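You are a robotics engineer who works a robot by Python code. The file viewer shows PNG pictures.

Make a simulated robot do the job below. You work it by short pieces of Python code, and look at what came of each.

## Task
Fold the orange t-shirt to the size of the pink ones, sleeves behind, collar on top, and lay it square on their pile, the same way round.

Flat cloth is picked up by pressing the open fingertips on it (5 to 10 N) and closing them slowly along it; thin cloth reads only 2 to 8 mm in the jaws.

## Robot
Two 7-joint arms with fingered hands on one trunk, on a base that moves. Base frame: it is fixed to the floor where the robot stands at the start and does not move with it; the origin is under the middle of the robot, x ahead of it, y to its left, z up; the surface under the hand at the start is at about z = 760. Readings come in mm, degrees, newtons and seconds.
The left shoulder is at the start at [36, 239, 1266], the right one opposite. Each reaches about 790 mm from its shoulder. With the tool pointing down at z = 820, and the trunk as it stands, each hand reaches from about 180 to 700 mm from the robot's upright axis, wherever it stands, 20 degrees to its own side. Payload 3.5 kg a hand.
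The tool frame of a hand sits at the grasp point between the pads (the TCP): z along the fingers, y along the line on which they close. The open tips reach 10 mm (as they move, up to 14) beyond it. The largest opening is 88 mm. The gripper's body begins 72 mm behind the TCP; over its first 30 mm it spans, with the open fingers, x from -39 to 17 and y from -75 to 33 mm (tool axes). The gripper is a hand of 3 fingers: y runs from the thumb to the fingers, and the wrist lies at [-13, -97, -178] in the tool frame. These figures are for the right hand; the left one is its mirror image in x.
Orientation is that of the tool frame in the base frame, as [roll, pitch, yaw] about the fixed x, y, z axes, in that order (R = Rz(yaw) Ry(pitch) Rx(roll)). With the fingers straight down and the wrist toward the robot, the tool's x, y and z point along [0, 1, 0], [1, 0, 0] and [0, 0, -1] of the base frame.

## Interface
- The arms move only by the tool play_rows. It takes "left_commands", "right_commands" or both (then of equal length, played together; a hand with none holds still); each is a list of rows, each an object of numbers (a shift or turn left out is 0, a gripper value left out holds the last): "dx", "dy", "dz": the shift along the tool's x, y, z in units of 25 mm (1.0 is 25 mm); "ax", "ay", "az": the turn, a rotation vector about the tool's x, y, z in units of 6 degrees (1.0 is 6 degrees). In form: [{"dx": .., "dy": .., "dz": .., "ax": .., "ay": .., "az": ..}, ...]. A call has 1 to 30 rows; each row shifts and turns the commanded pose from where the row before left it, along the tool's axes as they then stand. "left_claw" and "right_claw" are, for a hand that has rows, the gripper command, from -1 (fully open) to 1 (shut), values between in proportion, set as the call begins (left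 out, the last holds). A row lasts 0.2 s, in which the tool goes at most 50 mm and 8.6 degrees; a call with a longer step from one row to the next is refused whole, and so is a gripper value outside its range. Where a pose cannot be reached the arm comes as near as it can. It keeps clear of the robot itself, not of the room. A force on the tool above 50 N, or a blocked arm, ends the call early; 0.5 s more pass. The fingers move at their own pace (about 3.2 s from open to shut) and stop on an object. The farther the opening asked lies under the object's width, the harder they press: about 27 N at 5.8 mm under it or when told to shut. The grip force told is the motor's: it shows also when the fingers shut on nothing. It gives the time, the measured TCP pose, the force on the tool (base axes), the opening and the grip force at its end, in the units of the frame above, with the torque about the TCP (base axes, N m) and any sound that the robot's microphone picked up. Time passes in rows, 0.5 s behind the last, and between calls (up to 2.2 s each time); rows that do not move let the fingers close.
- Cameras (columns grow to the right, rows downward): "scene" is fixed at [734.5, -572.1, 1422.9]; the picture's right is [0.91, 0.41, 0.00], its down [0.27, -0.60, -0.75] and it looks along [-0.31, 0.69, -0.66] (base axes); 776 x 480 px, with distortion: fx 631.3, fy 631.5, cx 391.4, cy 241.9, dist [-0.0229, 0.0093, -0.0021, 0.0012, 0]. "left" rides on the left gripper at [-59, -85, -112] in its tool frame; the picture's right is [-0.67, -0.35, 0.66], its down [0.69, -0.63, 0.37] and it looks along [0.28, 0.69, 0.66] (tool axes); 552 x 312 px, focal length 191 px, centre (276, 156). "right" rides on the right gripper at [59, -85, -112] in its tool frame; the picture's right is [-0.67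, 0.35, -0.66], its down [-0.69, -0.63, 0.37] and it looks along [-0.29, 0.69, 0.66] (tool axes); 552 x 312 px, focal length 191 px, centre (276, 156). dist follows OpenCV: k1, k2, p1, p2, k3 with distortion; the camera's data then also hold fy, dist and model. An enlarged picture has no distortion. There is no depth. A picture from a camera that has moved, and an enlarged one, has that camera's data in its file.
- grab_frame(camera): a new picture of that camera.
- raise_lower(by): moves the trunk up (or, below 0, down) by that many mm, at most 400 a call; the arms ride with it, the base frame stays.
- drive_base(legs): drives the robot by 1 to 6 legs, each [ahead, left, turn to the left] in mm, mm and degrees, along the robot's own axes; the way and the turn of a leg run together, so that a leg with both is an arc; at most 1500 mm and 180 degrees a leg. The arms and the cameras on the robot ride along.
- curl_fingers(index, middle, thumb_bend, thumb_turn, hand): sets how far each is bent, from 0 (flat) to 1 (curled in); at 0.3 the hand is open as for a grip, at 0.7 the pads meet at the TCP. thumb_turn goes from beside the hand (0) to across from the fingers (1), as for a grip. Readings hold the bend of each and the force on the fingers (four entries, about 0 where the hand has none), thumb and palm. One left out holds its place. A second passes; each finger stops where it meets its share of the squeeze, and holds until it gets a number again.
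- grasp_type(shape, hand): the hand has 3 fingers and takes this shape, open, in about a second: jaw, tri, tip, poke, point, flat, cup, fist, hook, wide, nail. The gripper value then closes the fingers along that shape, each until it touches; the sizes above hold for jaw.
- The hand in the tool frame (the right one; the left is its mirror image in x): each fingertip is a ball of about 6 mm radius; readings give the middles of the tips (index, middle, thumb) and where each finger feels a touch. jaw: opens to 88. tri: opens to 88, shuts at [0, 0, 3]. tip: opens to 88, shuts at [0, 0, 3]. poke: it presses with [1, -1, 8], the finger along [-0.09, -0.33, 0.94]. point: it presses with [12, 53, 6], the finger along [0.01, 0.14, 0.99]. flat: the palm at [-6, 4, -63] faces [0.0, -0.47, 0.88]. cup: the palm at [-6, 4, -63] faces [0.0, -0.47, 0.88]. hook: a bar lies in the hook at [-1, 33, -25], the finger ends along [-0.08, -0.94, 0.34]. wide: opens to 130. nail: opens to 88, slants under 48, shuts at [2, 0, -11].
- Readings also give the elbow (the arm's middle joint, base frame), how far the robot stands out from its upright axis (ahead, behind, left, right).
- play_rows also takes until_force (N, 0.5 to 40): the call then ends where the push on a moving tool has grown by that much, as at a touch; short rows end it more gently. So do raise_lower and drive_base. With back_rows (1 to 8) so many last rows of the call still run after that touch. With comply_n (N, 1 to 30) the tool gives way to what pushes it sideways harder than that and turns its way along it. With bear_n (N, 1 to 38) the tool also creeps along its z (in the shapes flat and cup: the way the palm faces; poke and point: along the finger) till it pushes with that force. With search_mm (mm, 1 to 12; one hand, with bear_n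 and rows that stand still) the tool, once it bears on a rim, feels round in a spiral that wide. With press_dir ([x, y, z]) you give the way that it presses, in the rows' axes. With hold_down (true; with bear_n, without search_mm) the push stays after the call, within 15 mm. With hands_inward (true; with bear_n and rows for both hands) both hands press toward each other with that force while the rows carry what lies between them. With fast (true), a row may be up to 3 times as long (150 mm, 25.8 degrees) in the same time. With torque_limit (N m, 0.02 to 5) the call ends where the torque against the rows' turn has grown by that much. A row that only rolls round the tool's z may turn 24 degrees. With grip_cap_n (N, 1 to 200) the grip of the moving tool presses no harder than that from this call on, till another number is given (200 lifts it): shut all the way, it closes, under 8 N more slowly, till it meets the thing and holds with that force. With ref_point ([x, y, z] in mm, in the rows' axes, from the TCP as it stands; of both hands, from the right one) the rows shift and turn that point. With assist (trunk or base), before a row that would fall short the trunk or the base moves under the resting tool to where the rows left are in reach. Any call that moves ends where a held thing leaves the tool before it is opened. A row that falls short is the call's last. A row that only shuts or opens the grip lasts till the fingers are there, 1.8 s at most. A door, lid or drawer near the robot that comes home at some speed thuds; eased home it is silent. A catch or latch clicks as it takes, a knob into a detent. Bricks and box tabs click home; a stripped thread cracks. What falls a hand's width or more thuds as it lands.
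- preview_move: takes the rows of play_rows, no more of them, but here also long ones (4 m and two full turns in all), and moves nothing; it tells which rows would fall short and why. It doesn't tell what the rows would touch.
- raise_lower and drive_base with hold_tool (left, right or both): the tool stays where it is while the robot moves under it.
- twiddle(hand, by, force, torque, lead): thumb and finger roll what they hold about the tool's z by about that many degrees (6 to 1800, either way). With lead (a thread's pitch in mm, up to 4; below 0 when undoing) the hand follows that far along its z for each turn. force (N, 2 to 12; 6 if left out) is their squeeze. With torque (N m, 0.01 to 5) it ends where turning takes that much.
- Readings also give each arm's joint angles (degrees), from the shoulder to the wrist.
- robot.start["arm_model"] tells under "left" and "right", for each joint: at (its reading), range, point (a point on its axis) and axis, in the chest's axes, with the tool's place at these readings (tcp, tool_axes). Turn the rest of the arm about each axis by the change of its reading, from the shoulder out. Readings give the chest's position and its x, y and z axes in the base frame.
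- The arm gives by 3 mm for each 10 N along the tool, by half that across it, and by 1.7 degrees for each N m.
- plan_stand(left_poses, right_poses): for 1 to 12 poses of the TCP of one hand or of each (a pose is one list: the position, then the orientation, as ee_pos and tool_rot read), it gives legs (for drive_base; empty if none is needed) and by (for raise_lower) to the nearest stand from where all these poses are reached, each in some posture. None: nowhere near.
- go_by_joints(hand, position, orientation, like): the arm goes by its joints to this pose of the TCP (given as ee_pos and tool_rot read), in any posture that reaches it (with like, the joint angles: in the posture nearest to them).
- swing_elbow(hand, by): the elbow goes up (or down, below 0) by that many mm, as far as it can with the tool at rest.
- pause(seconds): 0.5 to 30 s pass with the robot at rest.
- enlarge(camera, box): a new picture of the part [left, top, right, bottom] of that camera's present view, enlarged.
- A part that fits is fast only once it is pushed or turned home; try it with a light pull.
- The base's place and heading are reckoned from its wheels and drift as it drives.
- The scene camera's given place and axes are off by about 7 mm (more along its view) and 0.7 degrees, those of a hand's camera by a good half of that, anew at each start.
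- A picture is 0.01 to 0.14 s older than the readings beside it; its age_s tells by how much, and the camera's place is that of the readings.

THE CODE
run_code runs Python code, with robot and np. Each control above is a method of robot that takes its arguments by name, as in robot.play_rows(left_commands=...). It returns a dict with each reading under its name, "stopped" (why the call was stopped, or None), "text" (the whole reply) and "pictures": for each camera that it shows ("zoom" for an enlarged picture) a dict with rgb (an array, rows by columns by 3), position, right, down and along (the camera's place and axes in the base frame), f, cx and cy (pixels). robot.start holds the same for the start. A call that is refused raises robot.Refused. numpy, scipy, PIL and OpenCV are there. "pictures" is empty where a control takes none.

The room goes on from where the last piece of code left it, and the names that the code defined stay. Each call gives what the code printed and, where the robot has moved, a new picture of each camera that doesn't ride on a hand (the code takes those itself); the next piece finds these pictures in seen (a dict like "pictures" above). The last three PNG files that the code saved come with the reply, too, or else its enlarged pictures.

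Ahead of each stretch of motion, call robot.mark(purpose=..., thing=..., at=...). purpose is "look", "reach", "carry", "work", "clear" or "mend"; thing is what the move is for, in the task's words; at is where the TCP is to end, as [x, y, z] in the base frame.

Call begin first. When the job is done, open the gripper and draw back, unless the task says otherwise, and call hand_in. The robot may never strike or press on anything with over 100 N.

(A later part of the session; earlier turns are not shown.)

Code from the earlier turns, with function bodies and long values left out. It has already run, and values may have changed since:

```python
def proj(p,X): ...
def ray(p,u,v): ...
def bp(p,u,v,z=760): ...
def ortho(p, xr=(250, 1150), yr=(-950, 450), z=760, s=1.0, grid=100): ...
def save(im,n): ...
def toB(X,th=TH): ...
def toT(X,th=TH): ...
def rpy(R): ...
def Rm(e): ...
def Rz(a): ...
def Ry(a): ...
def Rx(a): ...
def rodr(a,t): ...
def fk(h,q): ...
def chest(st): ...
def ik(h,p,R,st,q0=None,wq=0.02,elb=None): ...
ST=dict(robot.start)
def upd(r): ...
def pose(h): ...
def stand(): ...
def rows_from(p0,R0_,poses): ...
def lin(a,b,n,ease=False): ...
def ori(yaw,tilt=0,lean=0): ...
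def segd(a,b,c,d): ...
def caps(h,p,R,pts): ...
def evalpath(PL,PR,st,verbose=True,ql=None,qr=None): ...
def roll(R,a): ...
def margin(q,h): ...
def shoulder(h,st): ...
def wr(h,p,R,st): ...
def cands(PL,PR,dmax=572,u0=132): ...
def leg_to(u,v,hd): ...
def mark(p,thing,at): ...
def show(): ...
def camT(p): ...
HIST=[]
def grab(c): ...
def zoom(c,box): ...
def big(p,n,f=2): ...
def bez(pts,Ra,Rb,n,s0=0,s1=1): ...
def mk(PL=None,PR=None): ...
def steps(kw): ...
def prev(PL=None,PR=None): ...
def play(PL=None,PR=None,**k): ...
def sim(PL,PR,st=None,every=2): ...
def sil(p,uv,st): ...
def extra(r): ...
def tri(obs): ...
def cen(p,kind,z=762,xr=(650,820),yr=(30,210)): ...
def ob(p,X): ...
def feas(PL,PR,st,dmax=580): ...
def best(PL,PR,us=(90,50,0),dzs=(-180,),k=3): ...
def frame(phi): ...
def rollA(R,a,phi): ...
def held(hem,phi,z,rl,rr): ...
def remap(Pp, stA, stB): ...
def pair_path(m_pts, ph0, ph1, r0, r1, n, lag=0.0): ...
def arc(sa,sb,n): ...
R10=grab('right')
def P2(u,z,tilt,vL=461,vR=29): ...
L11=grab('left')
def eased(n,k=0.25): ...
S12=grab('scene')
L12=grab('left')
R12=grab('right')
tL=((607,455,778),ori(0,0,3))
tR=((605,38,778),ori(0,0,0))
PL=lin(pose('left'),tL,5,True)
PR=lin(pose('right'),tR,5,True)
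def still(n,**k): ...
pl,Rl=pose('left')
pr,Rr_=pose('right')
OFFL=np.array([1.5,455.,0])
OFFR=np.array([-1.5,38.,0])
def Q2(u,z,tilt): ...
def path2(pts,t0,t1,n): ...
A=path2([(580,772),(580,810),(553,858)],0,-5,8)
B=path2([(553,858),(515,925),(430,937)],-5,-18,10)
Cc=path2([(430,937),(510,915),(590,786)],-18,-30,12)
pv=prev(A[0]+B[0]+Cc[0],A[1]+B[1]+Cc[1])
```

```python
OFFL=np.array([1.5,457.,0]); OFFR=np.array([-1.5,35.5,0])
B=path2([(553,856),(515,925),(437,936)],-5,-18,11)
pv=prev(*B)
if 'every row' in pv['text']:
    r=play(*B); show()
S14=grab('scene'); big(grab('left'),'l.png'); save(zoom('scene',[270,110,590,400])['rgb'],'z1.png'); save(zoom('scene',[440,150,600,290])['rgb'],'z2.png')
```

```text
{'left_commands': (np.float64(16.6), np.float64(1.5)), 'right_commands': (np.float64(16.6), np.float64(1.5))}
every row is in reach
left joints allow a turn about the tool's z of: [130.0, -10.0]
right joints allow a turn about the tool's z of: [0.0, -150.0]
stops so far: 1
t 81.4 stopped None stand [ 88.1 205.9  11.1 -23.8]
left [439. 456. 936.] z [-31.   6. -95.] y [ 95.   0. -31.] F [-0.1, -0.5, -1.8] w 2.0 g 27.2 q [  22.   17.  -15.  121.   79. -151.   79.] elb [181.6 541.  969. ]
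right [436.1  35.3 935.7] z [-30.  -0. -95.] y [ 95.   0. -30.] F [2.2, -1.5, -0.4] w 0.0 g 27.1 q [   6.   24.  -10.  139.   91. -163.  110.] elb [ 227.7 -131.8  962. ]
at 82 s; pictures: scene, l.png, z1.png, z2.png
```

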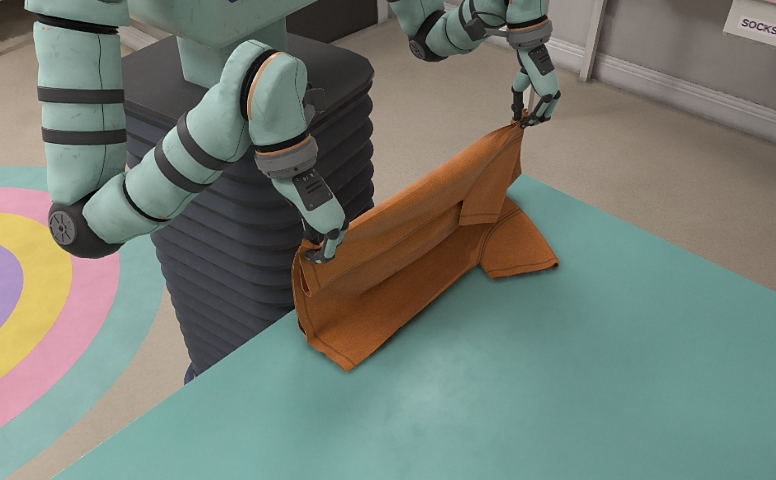

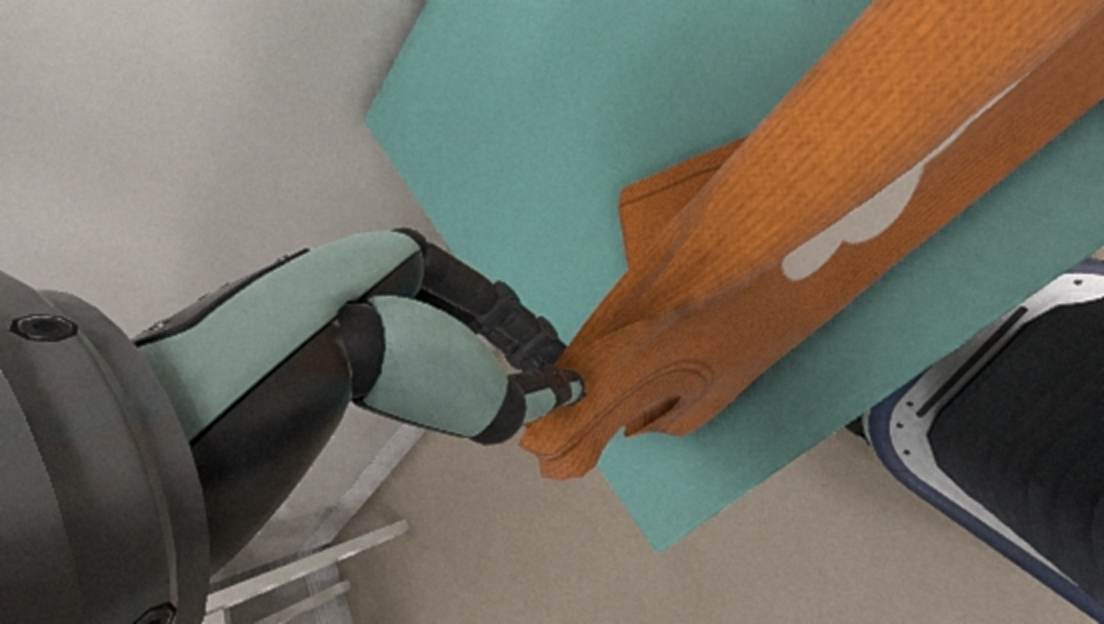

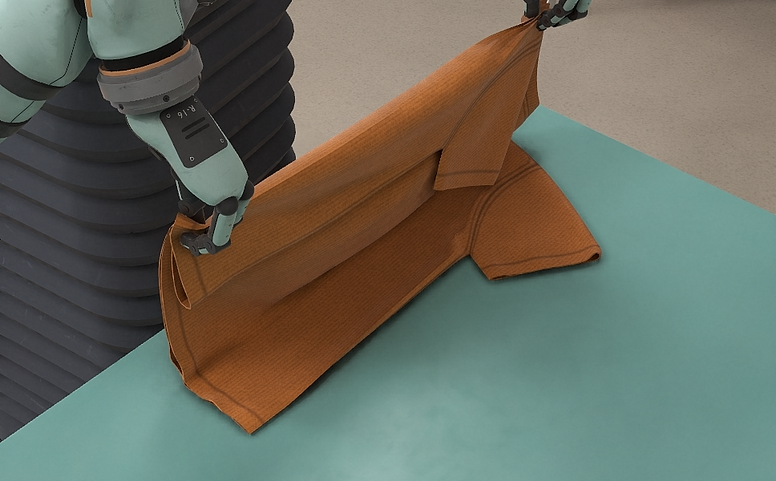

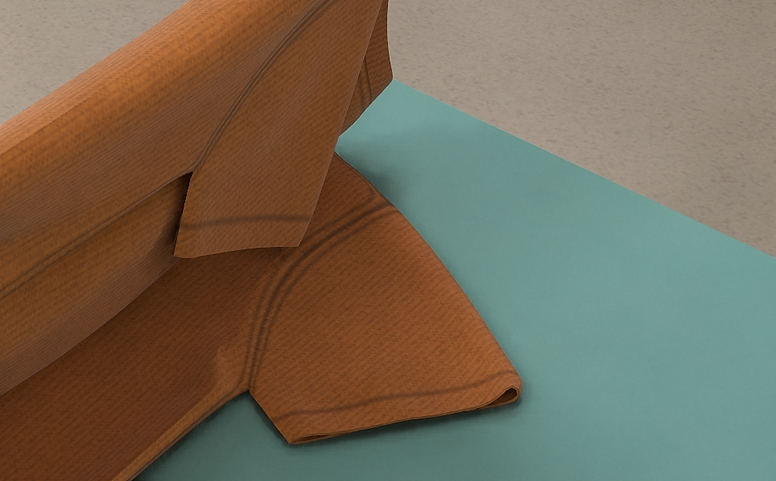

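```python
Z=HIST[-1][2]
def atv(p,uv,v):
    d=ray(p,*uv); return p['position']+d*(v-p['position'][1])/d[1]
for v in (380,390,400): print('tip',atv(Z,(299,246),v))
for v in (290,300): print('cuff low',atv(Z,(176,257),v),'pit',atv(Z,(191,172),v+12))
print('first sleeve tip',bp(Z,521,390,768),'pit',bp(Z,248,390,768),'hem corner',bp(S14,347,372,767))
print('left tips',[proj(S14,pose('left')[0]+pose('left')[1]@np.array(t)) for t in ST['left_fingertips']])
```

```text
tip [467.6 380.  789.3]
tip [461.4 390.  779.9]
tip [455.3 400.  770.5]
cuff low [463.3 290.  834.2] pit [458.5 302.  870.5]
cuff low [456.2 300.  824.1] pit [451.4 312.  861.2]
first sleeve tip [585.2 388.6 768. ] pit [497.5 305.5 768. ] hem corner [498.2  27.6 767. ]
left tips [array([519.8, 121.8]), array([523.3, 118.2]), array([514. , 114.9])]
at 82 s; pictures: none, as the robot has not moved
```

```python
from scipy.interpolate import CubicSpline
def spl2(pts,tilts,n,k=0.3):
    pts=np.array(pts,float); s=np.r_[0,np.cumsum(np.linalg.norm(np.diff(pts,axis=0),axis=1))]; s/=s[-1]
    c=CubicSpline(s,pts,bc_type='natural'); K=[Q2(*c(t),np.interp(t,s,tilts)) for t in eased(n,k)]
    return [k[0] for k in K],[k[1] for k in K]
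A=spl2([(437,936),(443,923),(480,905),(520,866)],[-18,-18,-21,-26],10)
B=spl2([(520,866),(545,824),(570,800),(594,787)],[-26,-30,-32,-32],10)
pv=prev(A[0]+B[0],A[1]+B[1])
mark('work','orange t-shirt',(594,457,787))
r=play(*A); show()
S15=grab('scene'); save(zoom('scene',[290,150,640,420])['rgb'],'z1.png'); save(zoom('scene',[470,170,630,310])['rgb'],'z2.png')
```

```text
{'left_commands': (np.float64(13.4), np.float64(1.1)), 'right_commands': (np.float64(13.4), np.float64(1.1))}
every row is in reach
left joints allow a turn about the tool's z of: [90.0, -90.0]
right joints allow a turn about the tool's z of: [20.0, -130.0]
stops so far: 1
t 85.5 stopped None stand [ 88.1 205.9  11.1 -23.5]
left [520.7 457.3 865.8] z [-44.   5. -90.] y [ 90.  -0. -44.] F [0.3, 0.2, -1.1] w 2.0 g 27.1 q [  33.   15.  -19.   88.   64. -125.   58.] elb [241.5 533.5 998. ]
right [518.1  35.7 865.8] z [-44.   0. -90.] y [ 90.   0. -44.] F [2.1, -0.2, 0.9] w 0.0 g 27.1 q [  16.   27.  -12.  110.   73. -132.   83.] elb [ 280.1 -127.2  977. ]
at 86 s; pictures: scene, z1.png, z2.png
```

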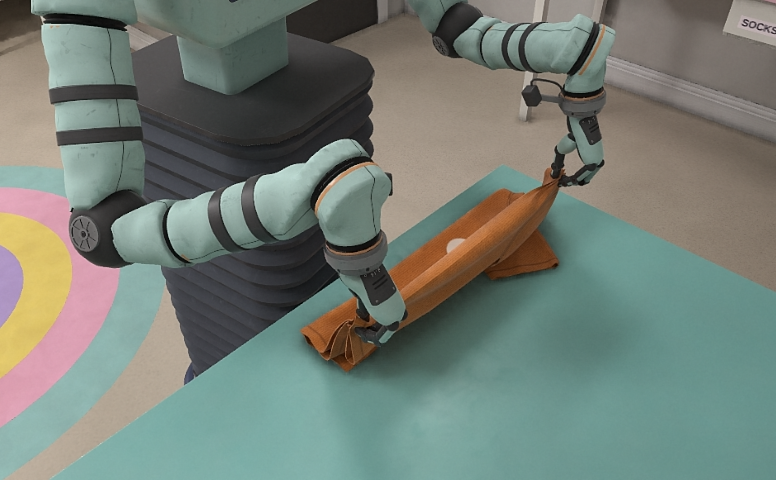

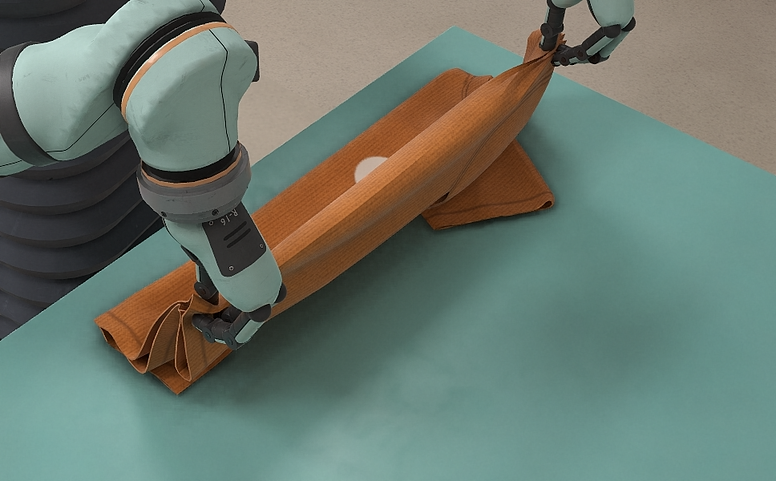

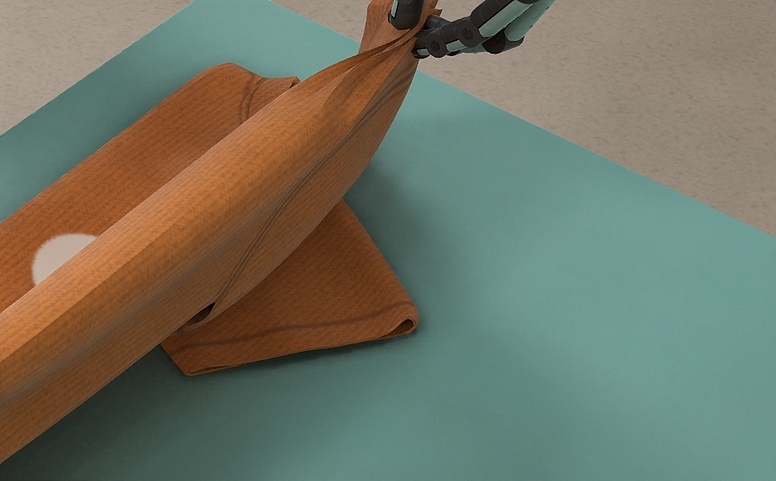

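```python
r=play(*B); show()
S16=grab('scene'); save(ortho(S16,xr=(330,750),yr=(-40,560),z=777,s=1.7,grid=50),'z1.png'); save(zoom('scene',[290,290,470,440])['rgb'],'z2.png'); big(grab('left'),'l.png')
```

```text
left joints allow a turn about the tool's z of: [20.0, -30.0]
right joints allow a turn about the tool's z of: [80.0, -80.0]
stops so far: 1
t 91.3 stopped None stand [ 88.1 205.9  11.1 -23.5]
left [595.6 456.  786.3] z [-53.   5. -85.] y [ 85.  -0. -53.] F [0.7, -1.4, -1.7] w 2.0 g 27.5 q [ 55.   9. -24.  34.  53. -89.  34.] elb [ 329.9  487.2 1070. ]
right [592.7  34.5 787.6] z [-53.   0. -85.] y [ 85.   0. -53.] F [-0.5, -0.4, -0.8] w 0.0 g 26.8 q [  28.   24.  -15.   76.   62. -108.   61.] elb [338.1 -93.  998. ]
at 92 s; pictures: scene, z1.png, z2.png, l.png
```

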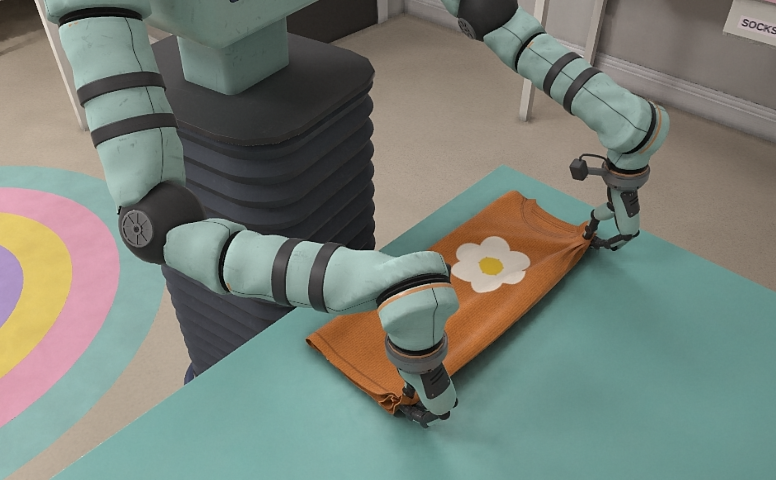

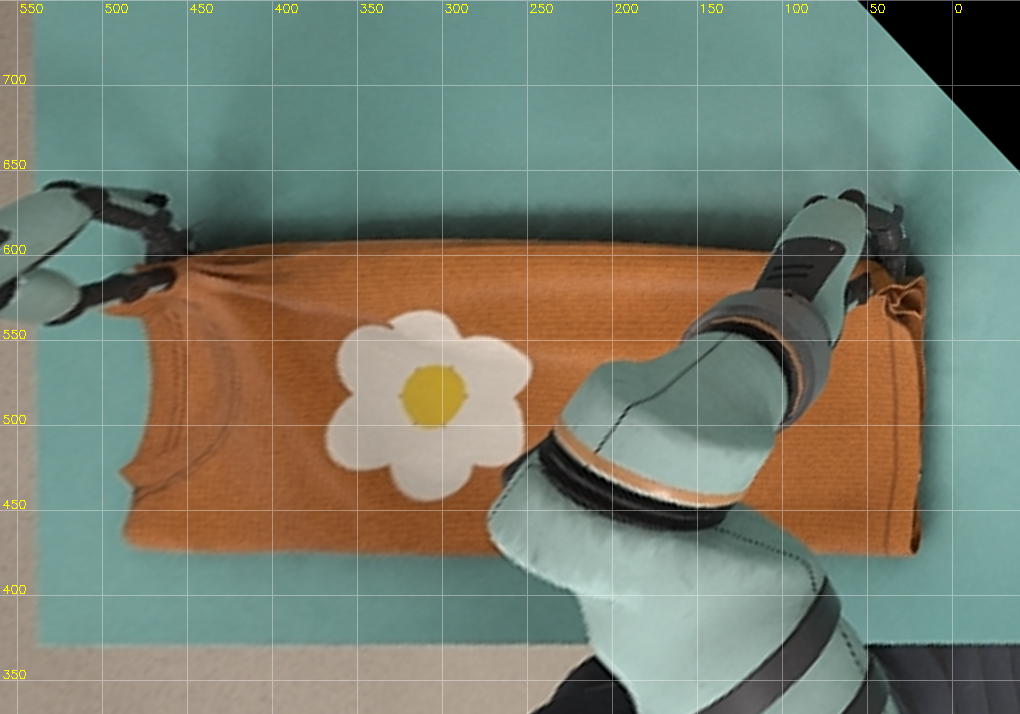

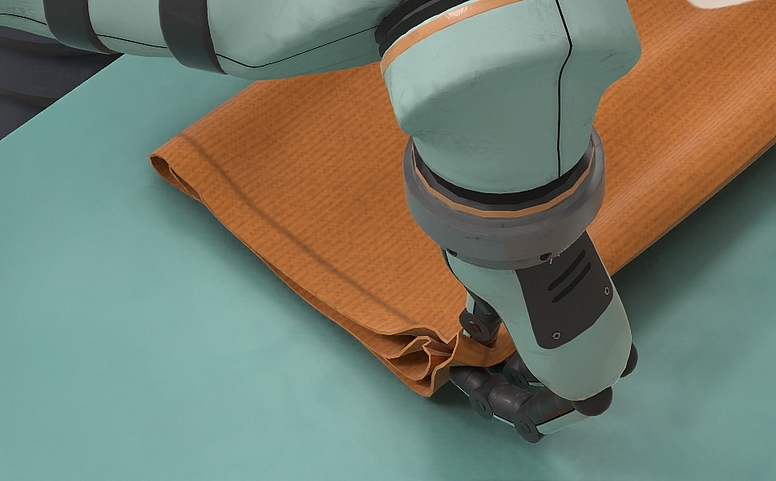

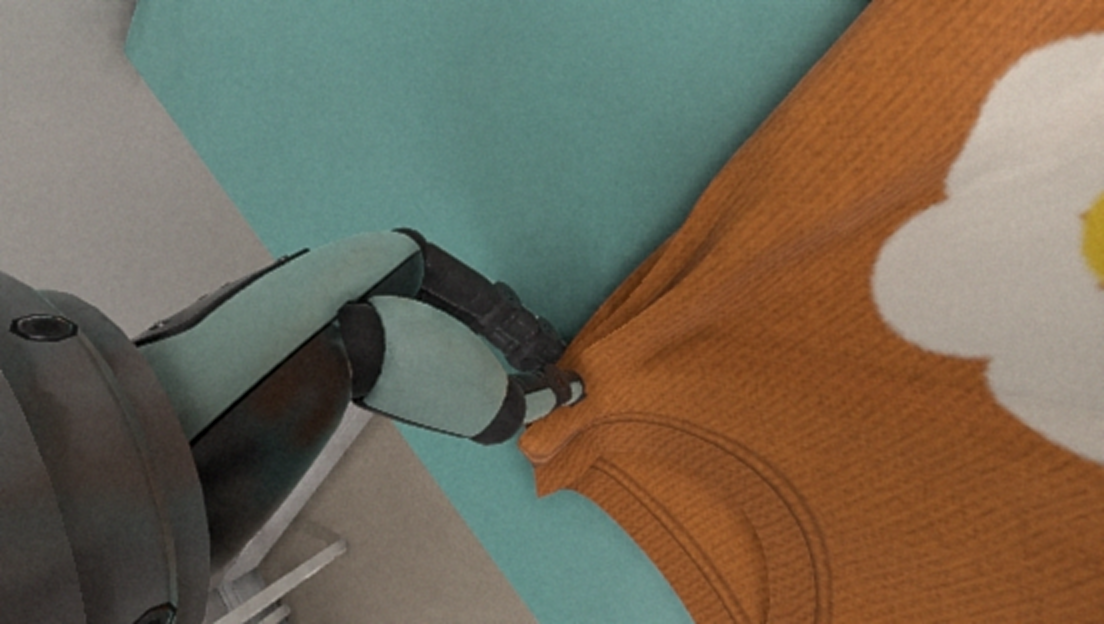

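```python
pl,Rl=pose('left'); pr,Rr_=pose('right')
mark('clear','orange t-shirt',pl+[0,0,95])
PL=[(pl,Rl)]*4+bez([pl,pl+[16,0,30],pl+[8,0,70],pl+[0,0,95]],Rl,ori(0,-15,3),9); PR=[(pr,Rr_)]*4+bez([pr,pr+[16,0,30],pr+[8,0,70],pr+[0,0,95]],Rr_,ori(0,-15,0),9)
pv=prev(PL,PR)
if 'every row' in pv['text']:
    r=play(PL,PR,left_claw=0.3,right_claw=0.3); show()
S17=grab('scene'); L17=grab('left'); R17=grab('right'); save(ortho(S17,xr=(330,750),yr=(-40,560),z=777,s=1.7,grid=50),'z1.png'); save(zoom('scene',[290,300,470,440])['rgb'],'z2.png')
save(np.hstack([ortho(L17,xr=(380,700),yr=(200,560),z=777,s=2,grid=50),ortho(R17,xr=(380,700),yr=(-40,320),z=777,s=2,grid=50)]),'z3.png')
```

```text
{'left_commands': (np.float64(14.6), np.float64(2.4)), 'right_commands': (np.float64(14.6), np.float64(2.4))}
every row is in reach
left joints allow a turn about the tool's z of: [80.0, -90.0]
right joints allow a turn about the tool's z of: [120.0, -150.0]
stops so far: 1
t 96.3 stopped None stand [ 88.1 205.9  11.1 -23.5]
left [595.1 456.2 881.8] z [-26.   5. -96.] y [ 96.  -0. -26.] F [0.8, 0.6, -1.0] w 28.9 g 0.0 q [  41.   16.  -20.   79.   53. -105.   49.] elb [ 275.   534.7 1023. ]
right [592.9  35.  882.3] z [-26.  -0. -97.] y [ 97.   0. -26.] F [0.5, -0.1, 1.8] w 32.0 g 0.0 q [  22.   28.  -12.  104.   60. -116.   72.] elb [ 312.7 -123.1  992. ]
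at 96 s; pictures: scene, z1.png, z2.png, z3.png
```

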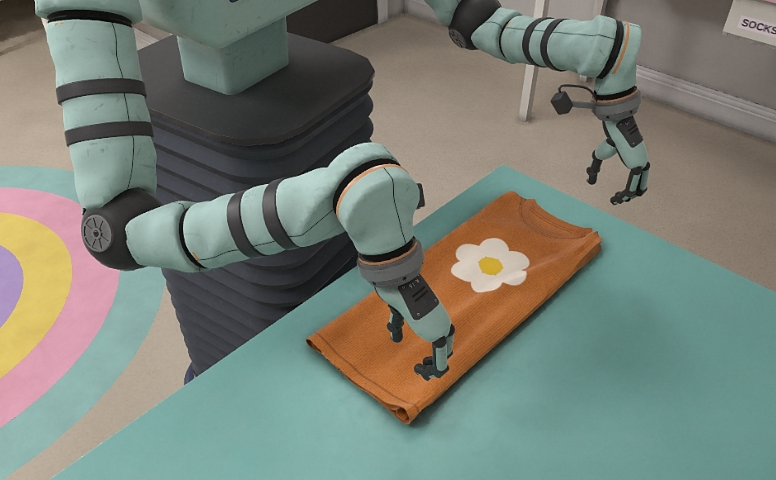

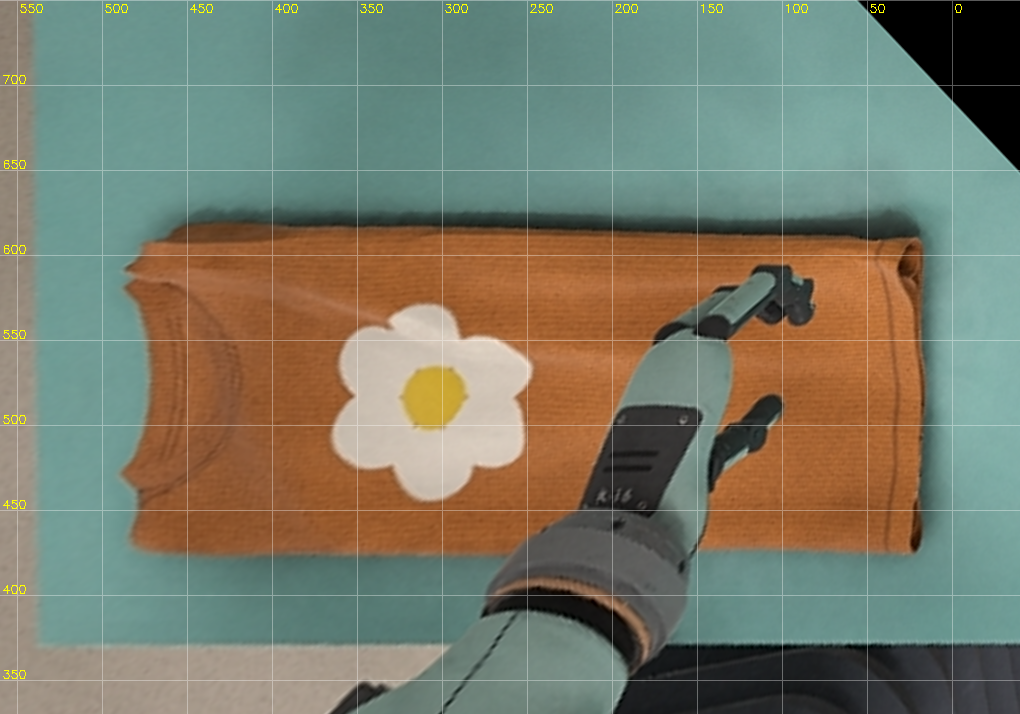

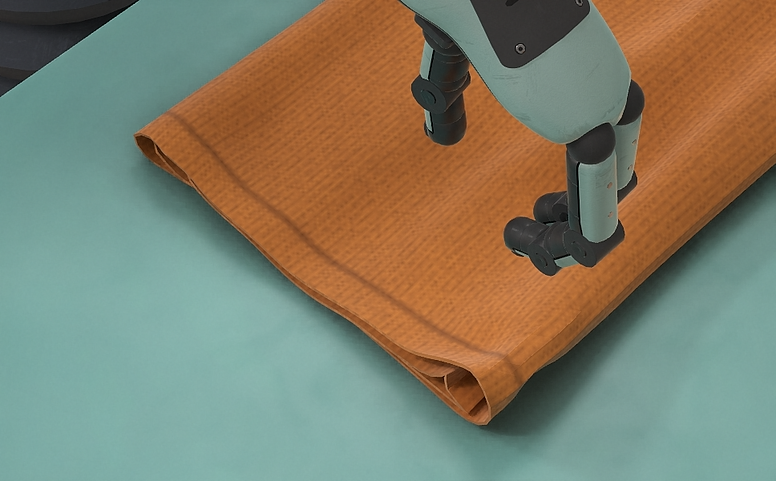

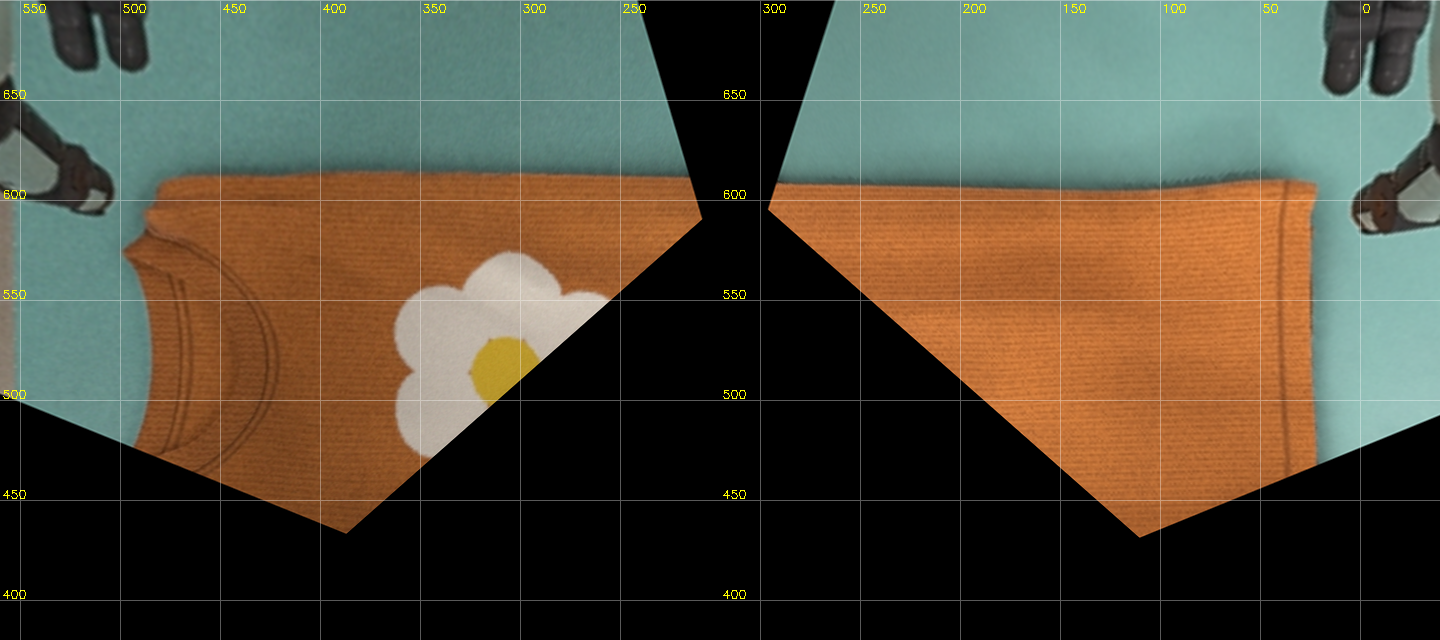

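```python
print('edge',[bp(R10,u/2,v/2,763) for u,v in [(436,1),(627,245)]],[bp(L11,u/2,v/2,763) for u,v in [(815,622),(1103,462)]])
cur=stand(); pl,Rl=pose('left'); pr,Rr_=pose('right')
def H(c,ph,z,tilt,lean,w=72.5):
    a,l=frame(ph); c=np.array([c[0],c[1],z],float)
    return (c+l*w,ori(ph,tilt,-lean)),(c-l*w,ori(ph,tilt,lean))
print(H((518,247),90,775,0,15)[0][1][:,2])
for st2 in [(95,-120,45,cur[3]),(95,-80,45,-100),(95,-100,40,-100),(95,-60,40,-150),(95,-130,50,-150)]:
  for lean in (8,15):
    K=[H((518,247),90,850,0,lean),H((518,247),90,775,0,lean),H((518,247),90,1000,10,lean)]
    r=robot.preview_move(**mk(remap([k[0] for k in K],st2,cur),remap([k[1] for k in K],st2,cur))); print(st2,lean,' | '.join(l[:120] for l in r['text'].split('\n') if 'fingertips' not in l))
```

```text
edge [array([356. , -96.5, 763. ]), array([355.7,  20.5, 763. ])] [array([349.2, 445.3, 763. ]), array([350.1, 370.3, 763. ])]
[ 0.3 -0.  -1. ]
(95, -120, 45, -23.5) 8 right hand would fall short: row 2 (row 2: the arm is stretched; short by 24.0 mm and 0.0 degrees; another posture of th
(95, -120, 45, -23.5) 15 right hand would fall short: row 2, 3 (row 2: the arm is stretched; short by 56.0 mm and 0.0 degrees; another posture of
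(95, -80, 45, -100) 8 left hand would fall short: row 3 (row 3: the arm would meet the robot's body; short by 52.0 mm and 2.0 degrees; another
(95, -80, 45, -100) 15 left hand would fall short: row 3 (row 3: the arm would meet the robot's body; short by 7.0 mm and 0.0 degrees; the last
(95, -100, 40, -100) 8 left hand would fall short: row 3 (row 3: the arm would meet the robot's body; short by 30.0 mm and 1.0 degrees; another
(95, -100, 40, -100) 15 every row is in reach
(95, -60, 40, -150) 8 left hand would fall short: row 3 (row 3: the arm would meet the robot's body; short by 138.0 mm and 6.0 degrees; anothe
(95, -60, 40, -150) 15 left hand would fall short: row 3 (row 3: the arm would meet the robot's body; short by 97.0 mm and 4.0 degrees; another
(95, -130, 50, -150) 8 every row is in reach
(95, -130, 50, -150) 15 every row is in reach
at 96 s; pictures: scene
```

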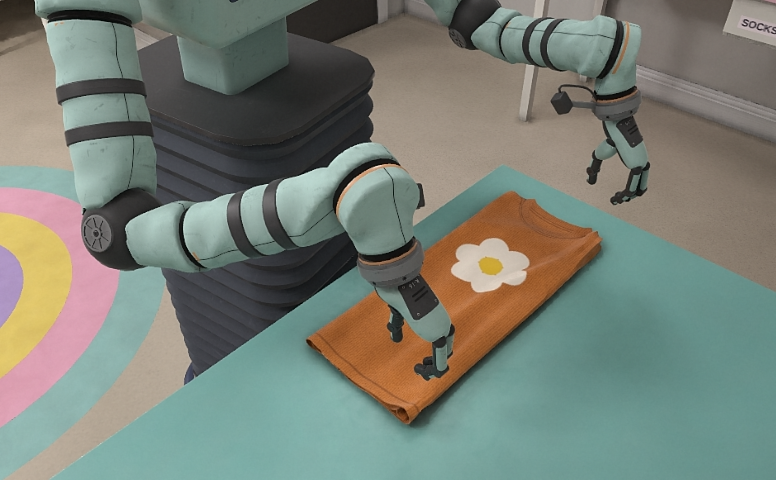

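```python
mark('reach','orange t-shirt',(446,247,776))
r=extra(upd(robot.drive_base(legs=[leg_to(88,-128,54)]))); show()
pl,Rl=pose('left'); pr,Rr_=pose('right')
hL,hR=H((518,247),90,965,0,14)
PL=bez([pl,(pl+hL[0])/2+[0,0,25],hL[0]],Rl,hL[1],12); PR=bez([pr,(pr+hR[0])/2+[25,0,25],hR[0]],Rr_,hR[1],12)
pv=prev(PL,PR); print(sim(PL,PR,every=3))
```

```text
stops so far: 1
t 98.8 stopped None stand [  84.5 -116.8   53.9  -23.5]
left [288.4 410.8 881.3] z [-23. -14. -96.] y [ 71.  65. -26.] F [-0.1, -0.7, 0.1] w 28.9 g 0.1 q [  41.   16.  -21.   79.   53. -105.   49.] elb [   0.2  249.2 1023. ]
right [572.2  99.5 882.4] z [-19. -18. -97.] y [ 71.  65. -26.] F [1.8, 0.2, 1.1] w 32.0 g 0.1 q [  22.   28.  -12.  103.   60. -116.   72.] elb [ 474.1 -208.3  992. ]
{'left_commands': (np.float64(26.2), np.float64(5.8)), 'right_commands': (np.float64(18.7), np.float64(5.4))}
every row is in reach
L [  41   10  -21   81   47 -107   62] 0.0 elb [  19  227 1022] | R [  27   29  -11   96   64 -110   59] 0.0 elb [ 487 -189 1010] gap 204
L [  41    0  -22   85   34 -114   84] 0.0 elb [  58  186 1015] | R [  34   28   -8   87   71 -103   40] 0.0 elb [ 500 -156 1030] gap 136
L [  42  -11  -25   81   21 -117  104] 0.0 elb [  98  142 1022] | R [ 42  26  -6  75  78 -98  21] 0.0 elb [ 503 -117 1052] gap 73
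L [  44  -18  -26   75   12 -118  118] 0.0 elb [ 123  115 1036] | R [ 48  23  -4  65  82 -96   7] 0.0 elb [ 502  -90 1070] gap 41
[ 0.  40.7 64.6]
at 99 s; pictures: scene
```

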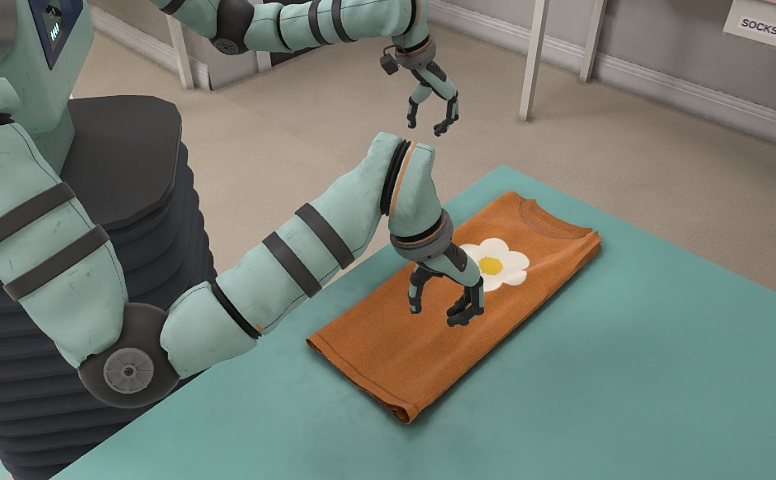

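```python
r=play(PL,PR,left_claw=-0.4,right_claw=-0.4)
if not r['stopped']:
    r=extra(upd(robot.raise_lower(by=-115)))
show()
S18=grab('scene'); L18=grab('left'); R18=grab('right')
save(np.vstack([ortho(L18,xr=(380,660),yr=(-20,540),z=777,s=1.8,grid=50),ortho(R18,xr=(380,660),yr=(-20,540),z=777,s=1.8,grid=50)]),'z3.png')
for h in('left','right'):
    p,R=pose(h); print(h,[np.round(proj(S18,p+R@np.array(t)),1) for t in ST[h+'_fingertips']],[p+R@np.array(t) for t in ST[h+'_fingertips']])
```

```text
left joints allow a turn about the tool's z of: [100.0, -20.0]
right joints allow a turn about the tool's z of: [80.0, -40.0]
stops so far: 1
stops so far: 1
t 104.2 stopped None stand [  84.5 -116.8   53.9 -142.1]
left [446.5 246.  851.5] z [ 25.   0. -97.] y [  0. 100.   0.] F [-0.2, -1.1, -0.8] w 64.4 g 0.1 q [  58.   -2.  -46.   89.   51. -142.  152.] elb [128.8 218.2 921. ]
right [591.5 244.2 852. ] z [-24.   0. -97.] y [  0. 100.   0.] F [2.9, -1.9, -0.3] w 59.3 g 0.0 q [ 50.  42. -22.  83.  95. -84.  19.] elb [ 573.6 -126.7  963. ]
left [array([450.2, 216.3]), array([442.9, 213.5]), array([413.3, 238.8])] [array([452.6, 282.7, 848.6]), array([438.2, 283.7, 845.3]), array([447.2, 208.6, 848.7])]
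right [array([526.5, 258.5]), array([534.4, 265.3]), array([497.1, 289.6])] [array([585.8, 280.9, 850.7]), array([599.3, 280.7, 847.1]), array([591.7, 207.1, 850. ])]
at 104 s; pictures: scene, z3.png
```

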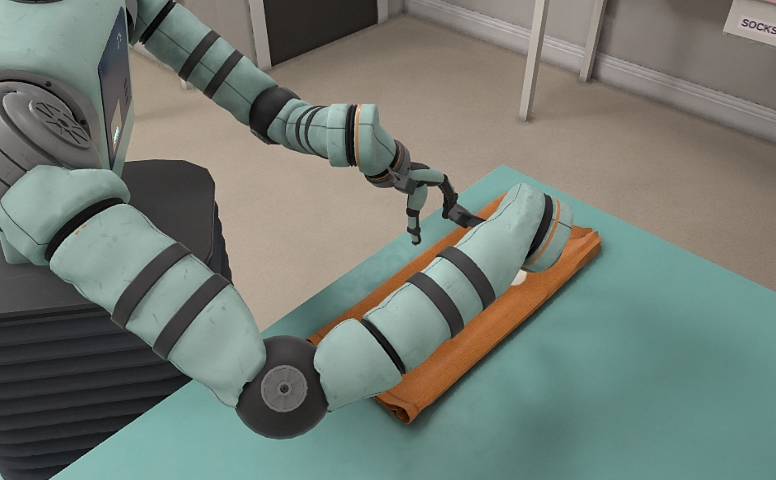

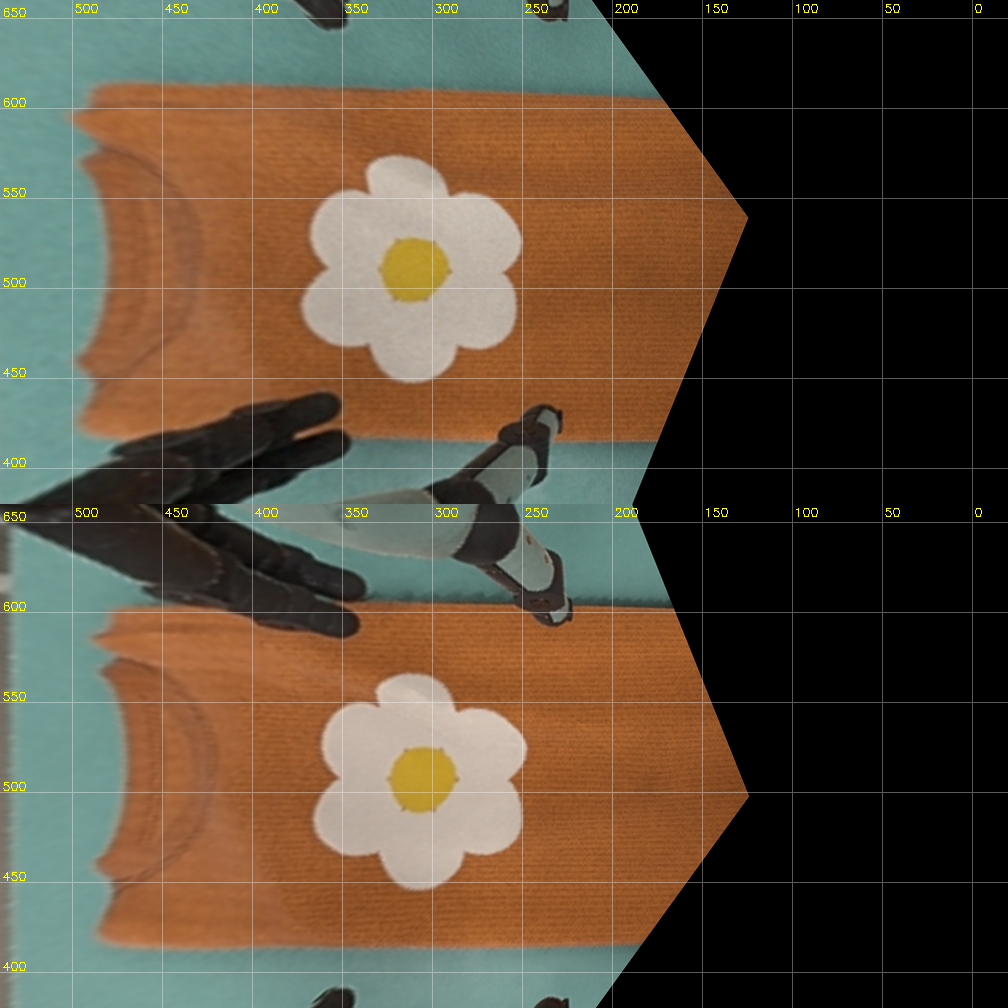

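```python
hL,hR=H((510.5,250),90,787,0,12,w=72)
PL=lin(pose('left'),hL,6,True); PR=lin(pose('right'),hR,6,True)
pv=prev(PL,PR)
if 'every row' in pv['text']:
    mark('reach','orange t-shirt',(440,250,774))
    r=play(PL,PR); show()
    if not r['stopped']:
        mark('work','orange t-shirt',(440,250,774))
        r=still(11,bear_n=8); show()
big(grab('left'),'l.png'); big(grab('right'),'r.png')
```

```text
{'left_commands': (np.float64(13.3), np.float64(0.4)), 'right_commands': (np.float64(13.4), np.float64(0.4))}
every row is in reach
left joints allow a turn about the tool's z of: [210.0, -20.0]
right joints allow a turn about the tool's z of: [90.0, -60.0]
stops so far: 1
t 105.9 stopped None stand [  84.5 -116.8   53.9 -141.6]
left [438.7 250.2 786.3] z [ 21.  -0. -98.] y [  0. 100.  -0.] F [-0.6, -0.6, 0.0] w 64.4 g 0.0 q [  57.    2.  -54.   83.   46. -129.  150.] elb [112.9 227.4 914. ]
right [582.4 250.6 785.2] z [-21.   0. -98.] y [  0. 100.   0.] F [1.7, -1.3, 0.4] w 59.3 g 0.2 q [ 46.  37. -24.  79.  86. -76.  12.] elb [ 552.7 -124.5  934. ]
left joints allow a turn about the tool's z of: [200.0, -30.0]
right joints allow a turn about the tool's z of: [90.0, -60.0]
stops so far: 1
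t 108.7 stopped None stand [  84.5 -116.8   53.9 -141.5]
left [441.3 250.5 774.1] z [ 20.   1. -98.] y [  0. 100.   1.] F [0.7, 1.7, 9.0] w 33.5 g 0.4 q [  57.    2.  -56.   80.   45. -126.  150.] elb [115.4 226.2 915. ]
right [580.1 251.4 774.6] z [-21.   1. -98.] y [  0. 100.   1.] F [2.6, -0.8, 8.5] w 64.0 g 11.7 q [ 45.  36. -24.  78.  85. -74.  10.] elb [ 548.3 -123.9  929. ]
at 109 s; pictures: scene, l.png, r.png
```

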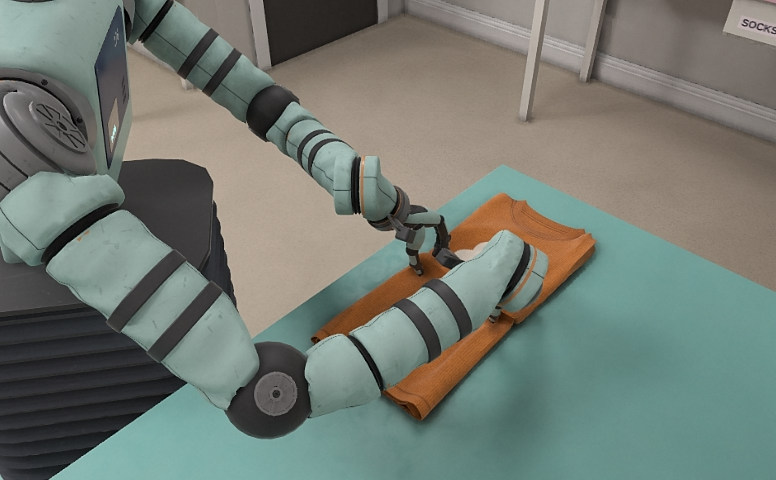

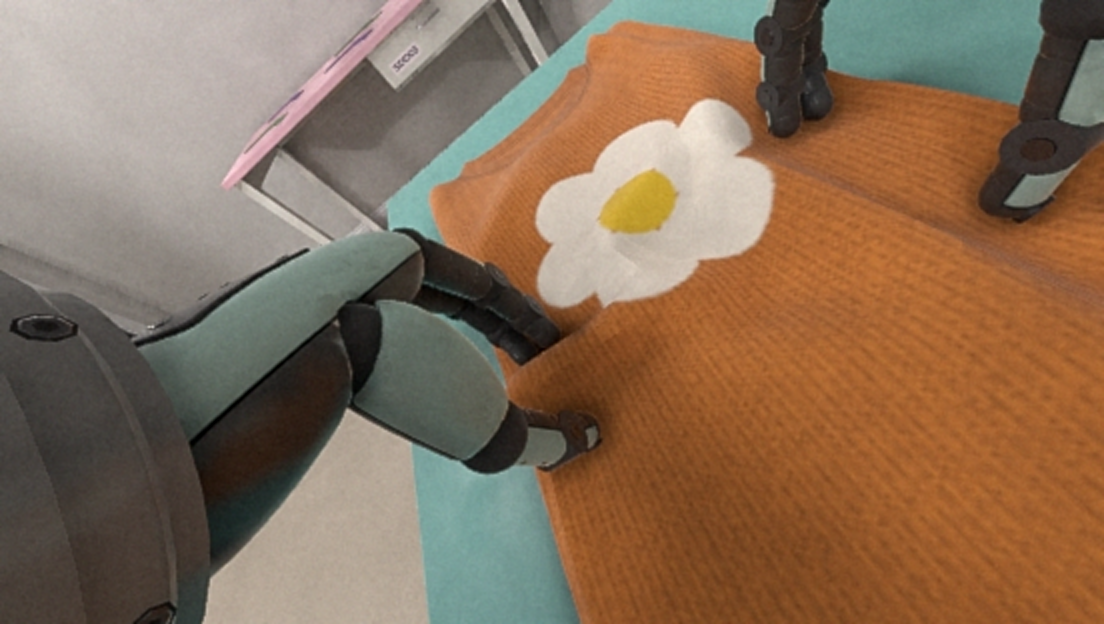

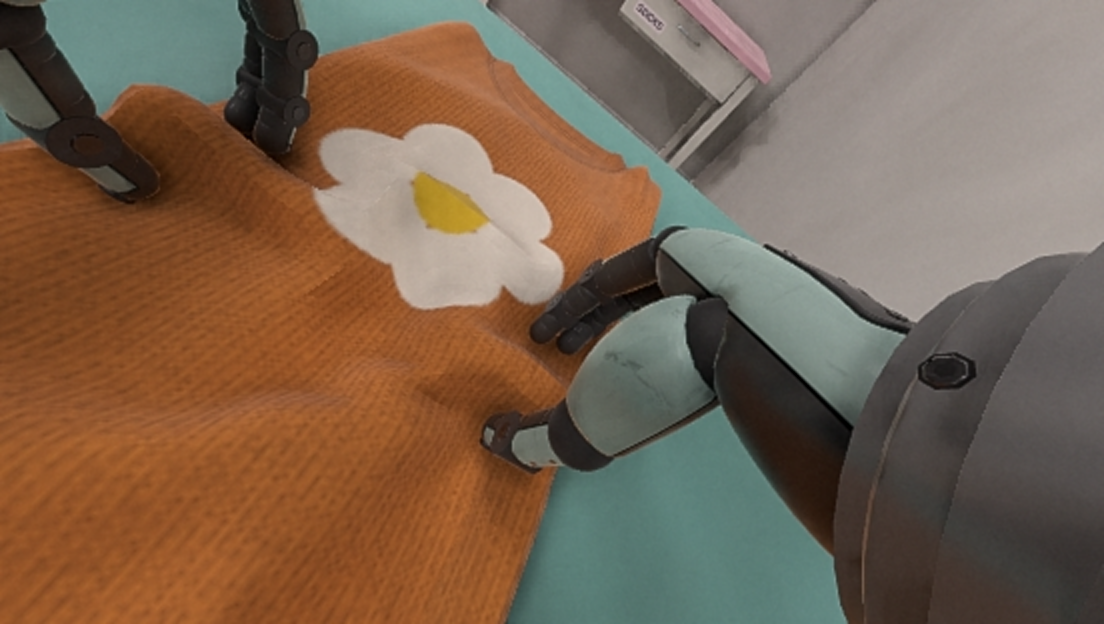

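```python
r=still(12,bear_n=8,left_claw=1,right_claw=1); show(); print(ST['left_fingertips'],ST['right_fingertips'])
big(grab('left'),'l.png'); big(grab('right'),'r.png'); save(zoom('scene',[400,240,600,400])['rgb'],'z1.png')
```

```text
left joints allow a turn about the tool's z of: [200.0, -30.0]
right joints allow a turn about the tool's z of: [90.0, -60.0]
stops so far: 1
t 112.7 stopped None stand [  84.5 -116.8   53.9 -141.5]
left [441.1 250.2 773.6] z [ 21.   0. -98.] y [  0. 100.   1.] F [0.3, 1.5, 8.5] w 7.0 g 26.7 q [  57.    2.  -55.   80.   44. -125.  149.] elb [115.4 226.2 915. ]
right [579.2 250.9 774.5] z [-21.   0. -98.] y [  0. 100.   0.] F [0.5, 0.3, 7.5] w 4.7 g 27.1 q [ 45.  36. -24.  78.  85. -74.  10.] elb [ 549.2 -123.6  930. ]
[[-5.8, 8.1, 2.6], [9.2, 7.9, 2.3], [-3.2, -5.8, 1.1]] [[4.1, 6.4, 2.9], [-9.8, 7.4, 1.6], [0.8, -9.8, 0.9]]
at 113 s; pictures: scene, l.png, r.png, z1.png
```

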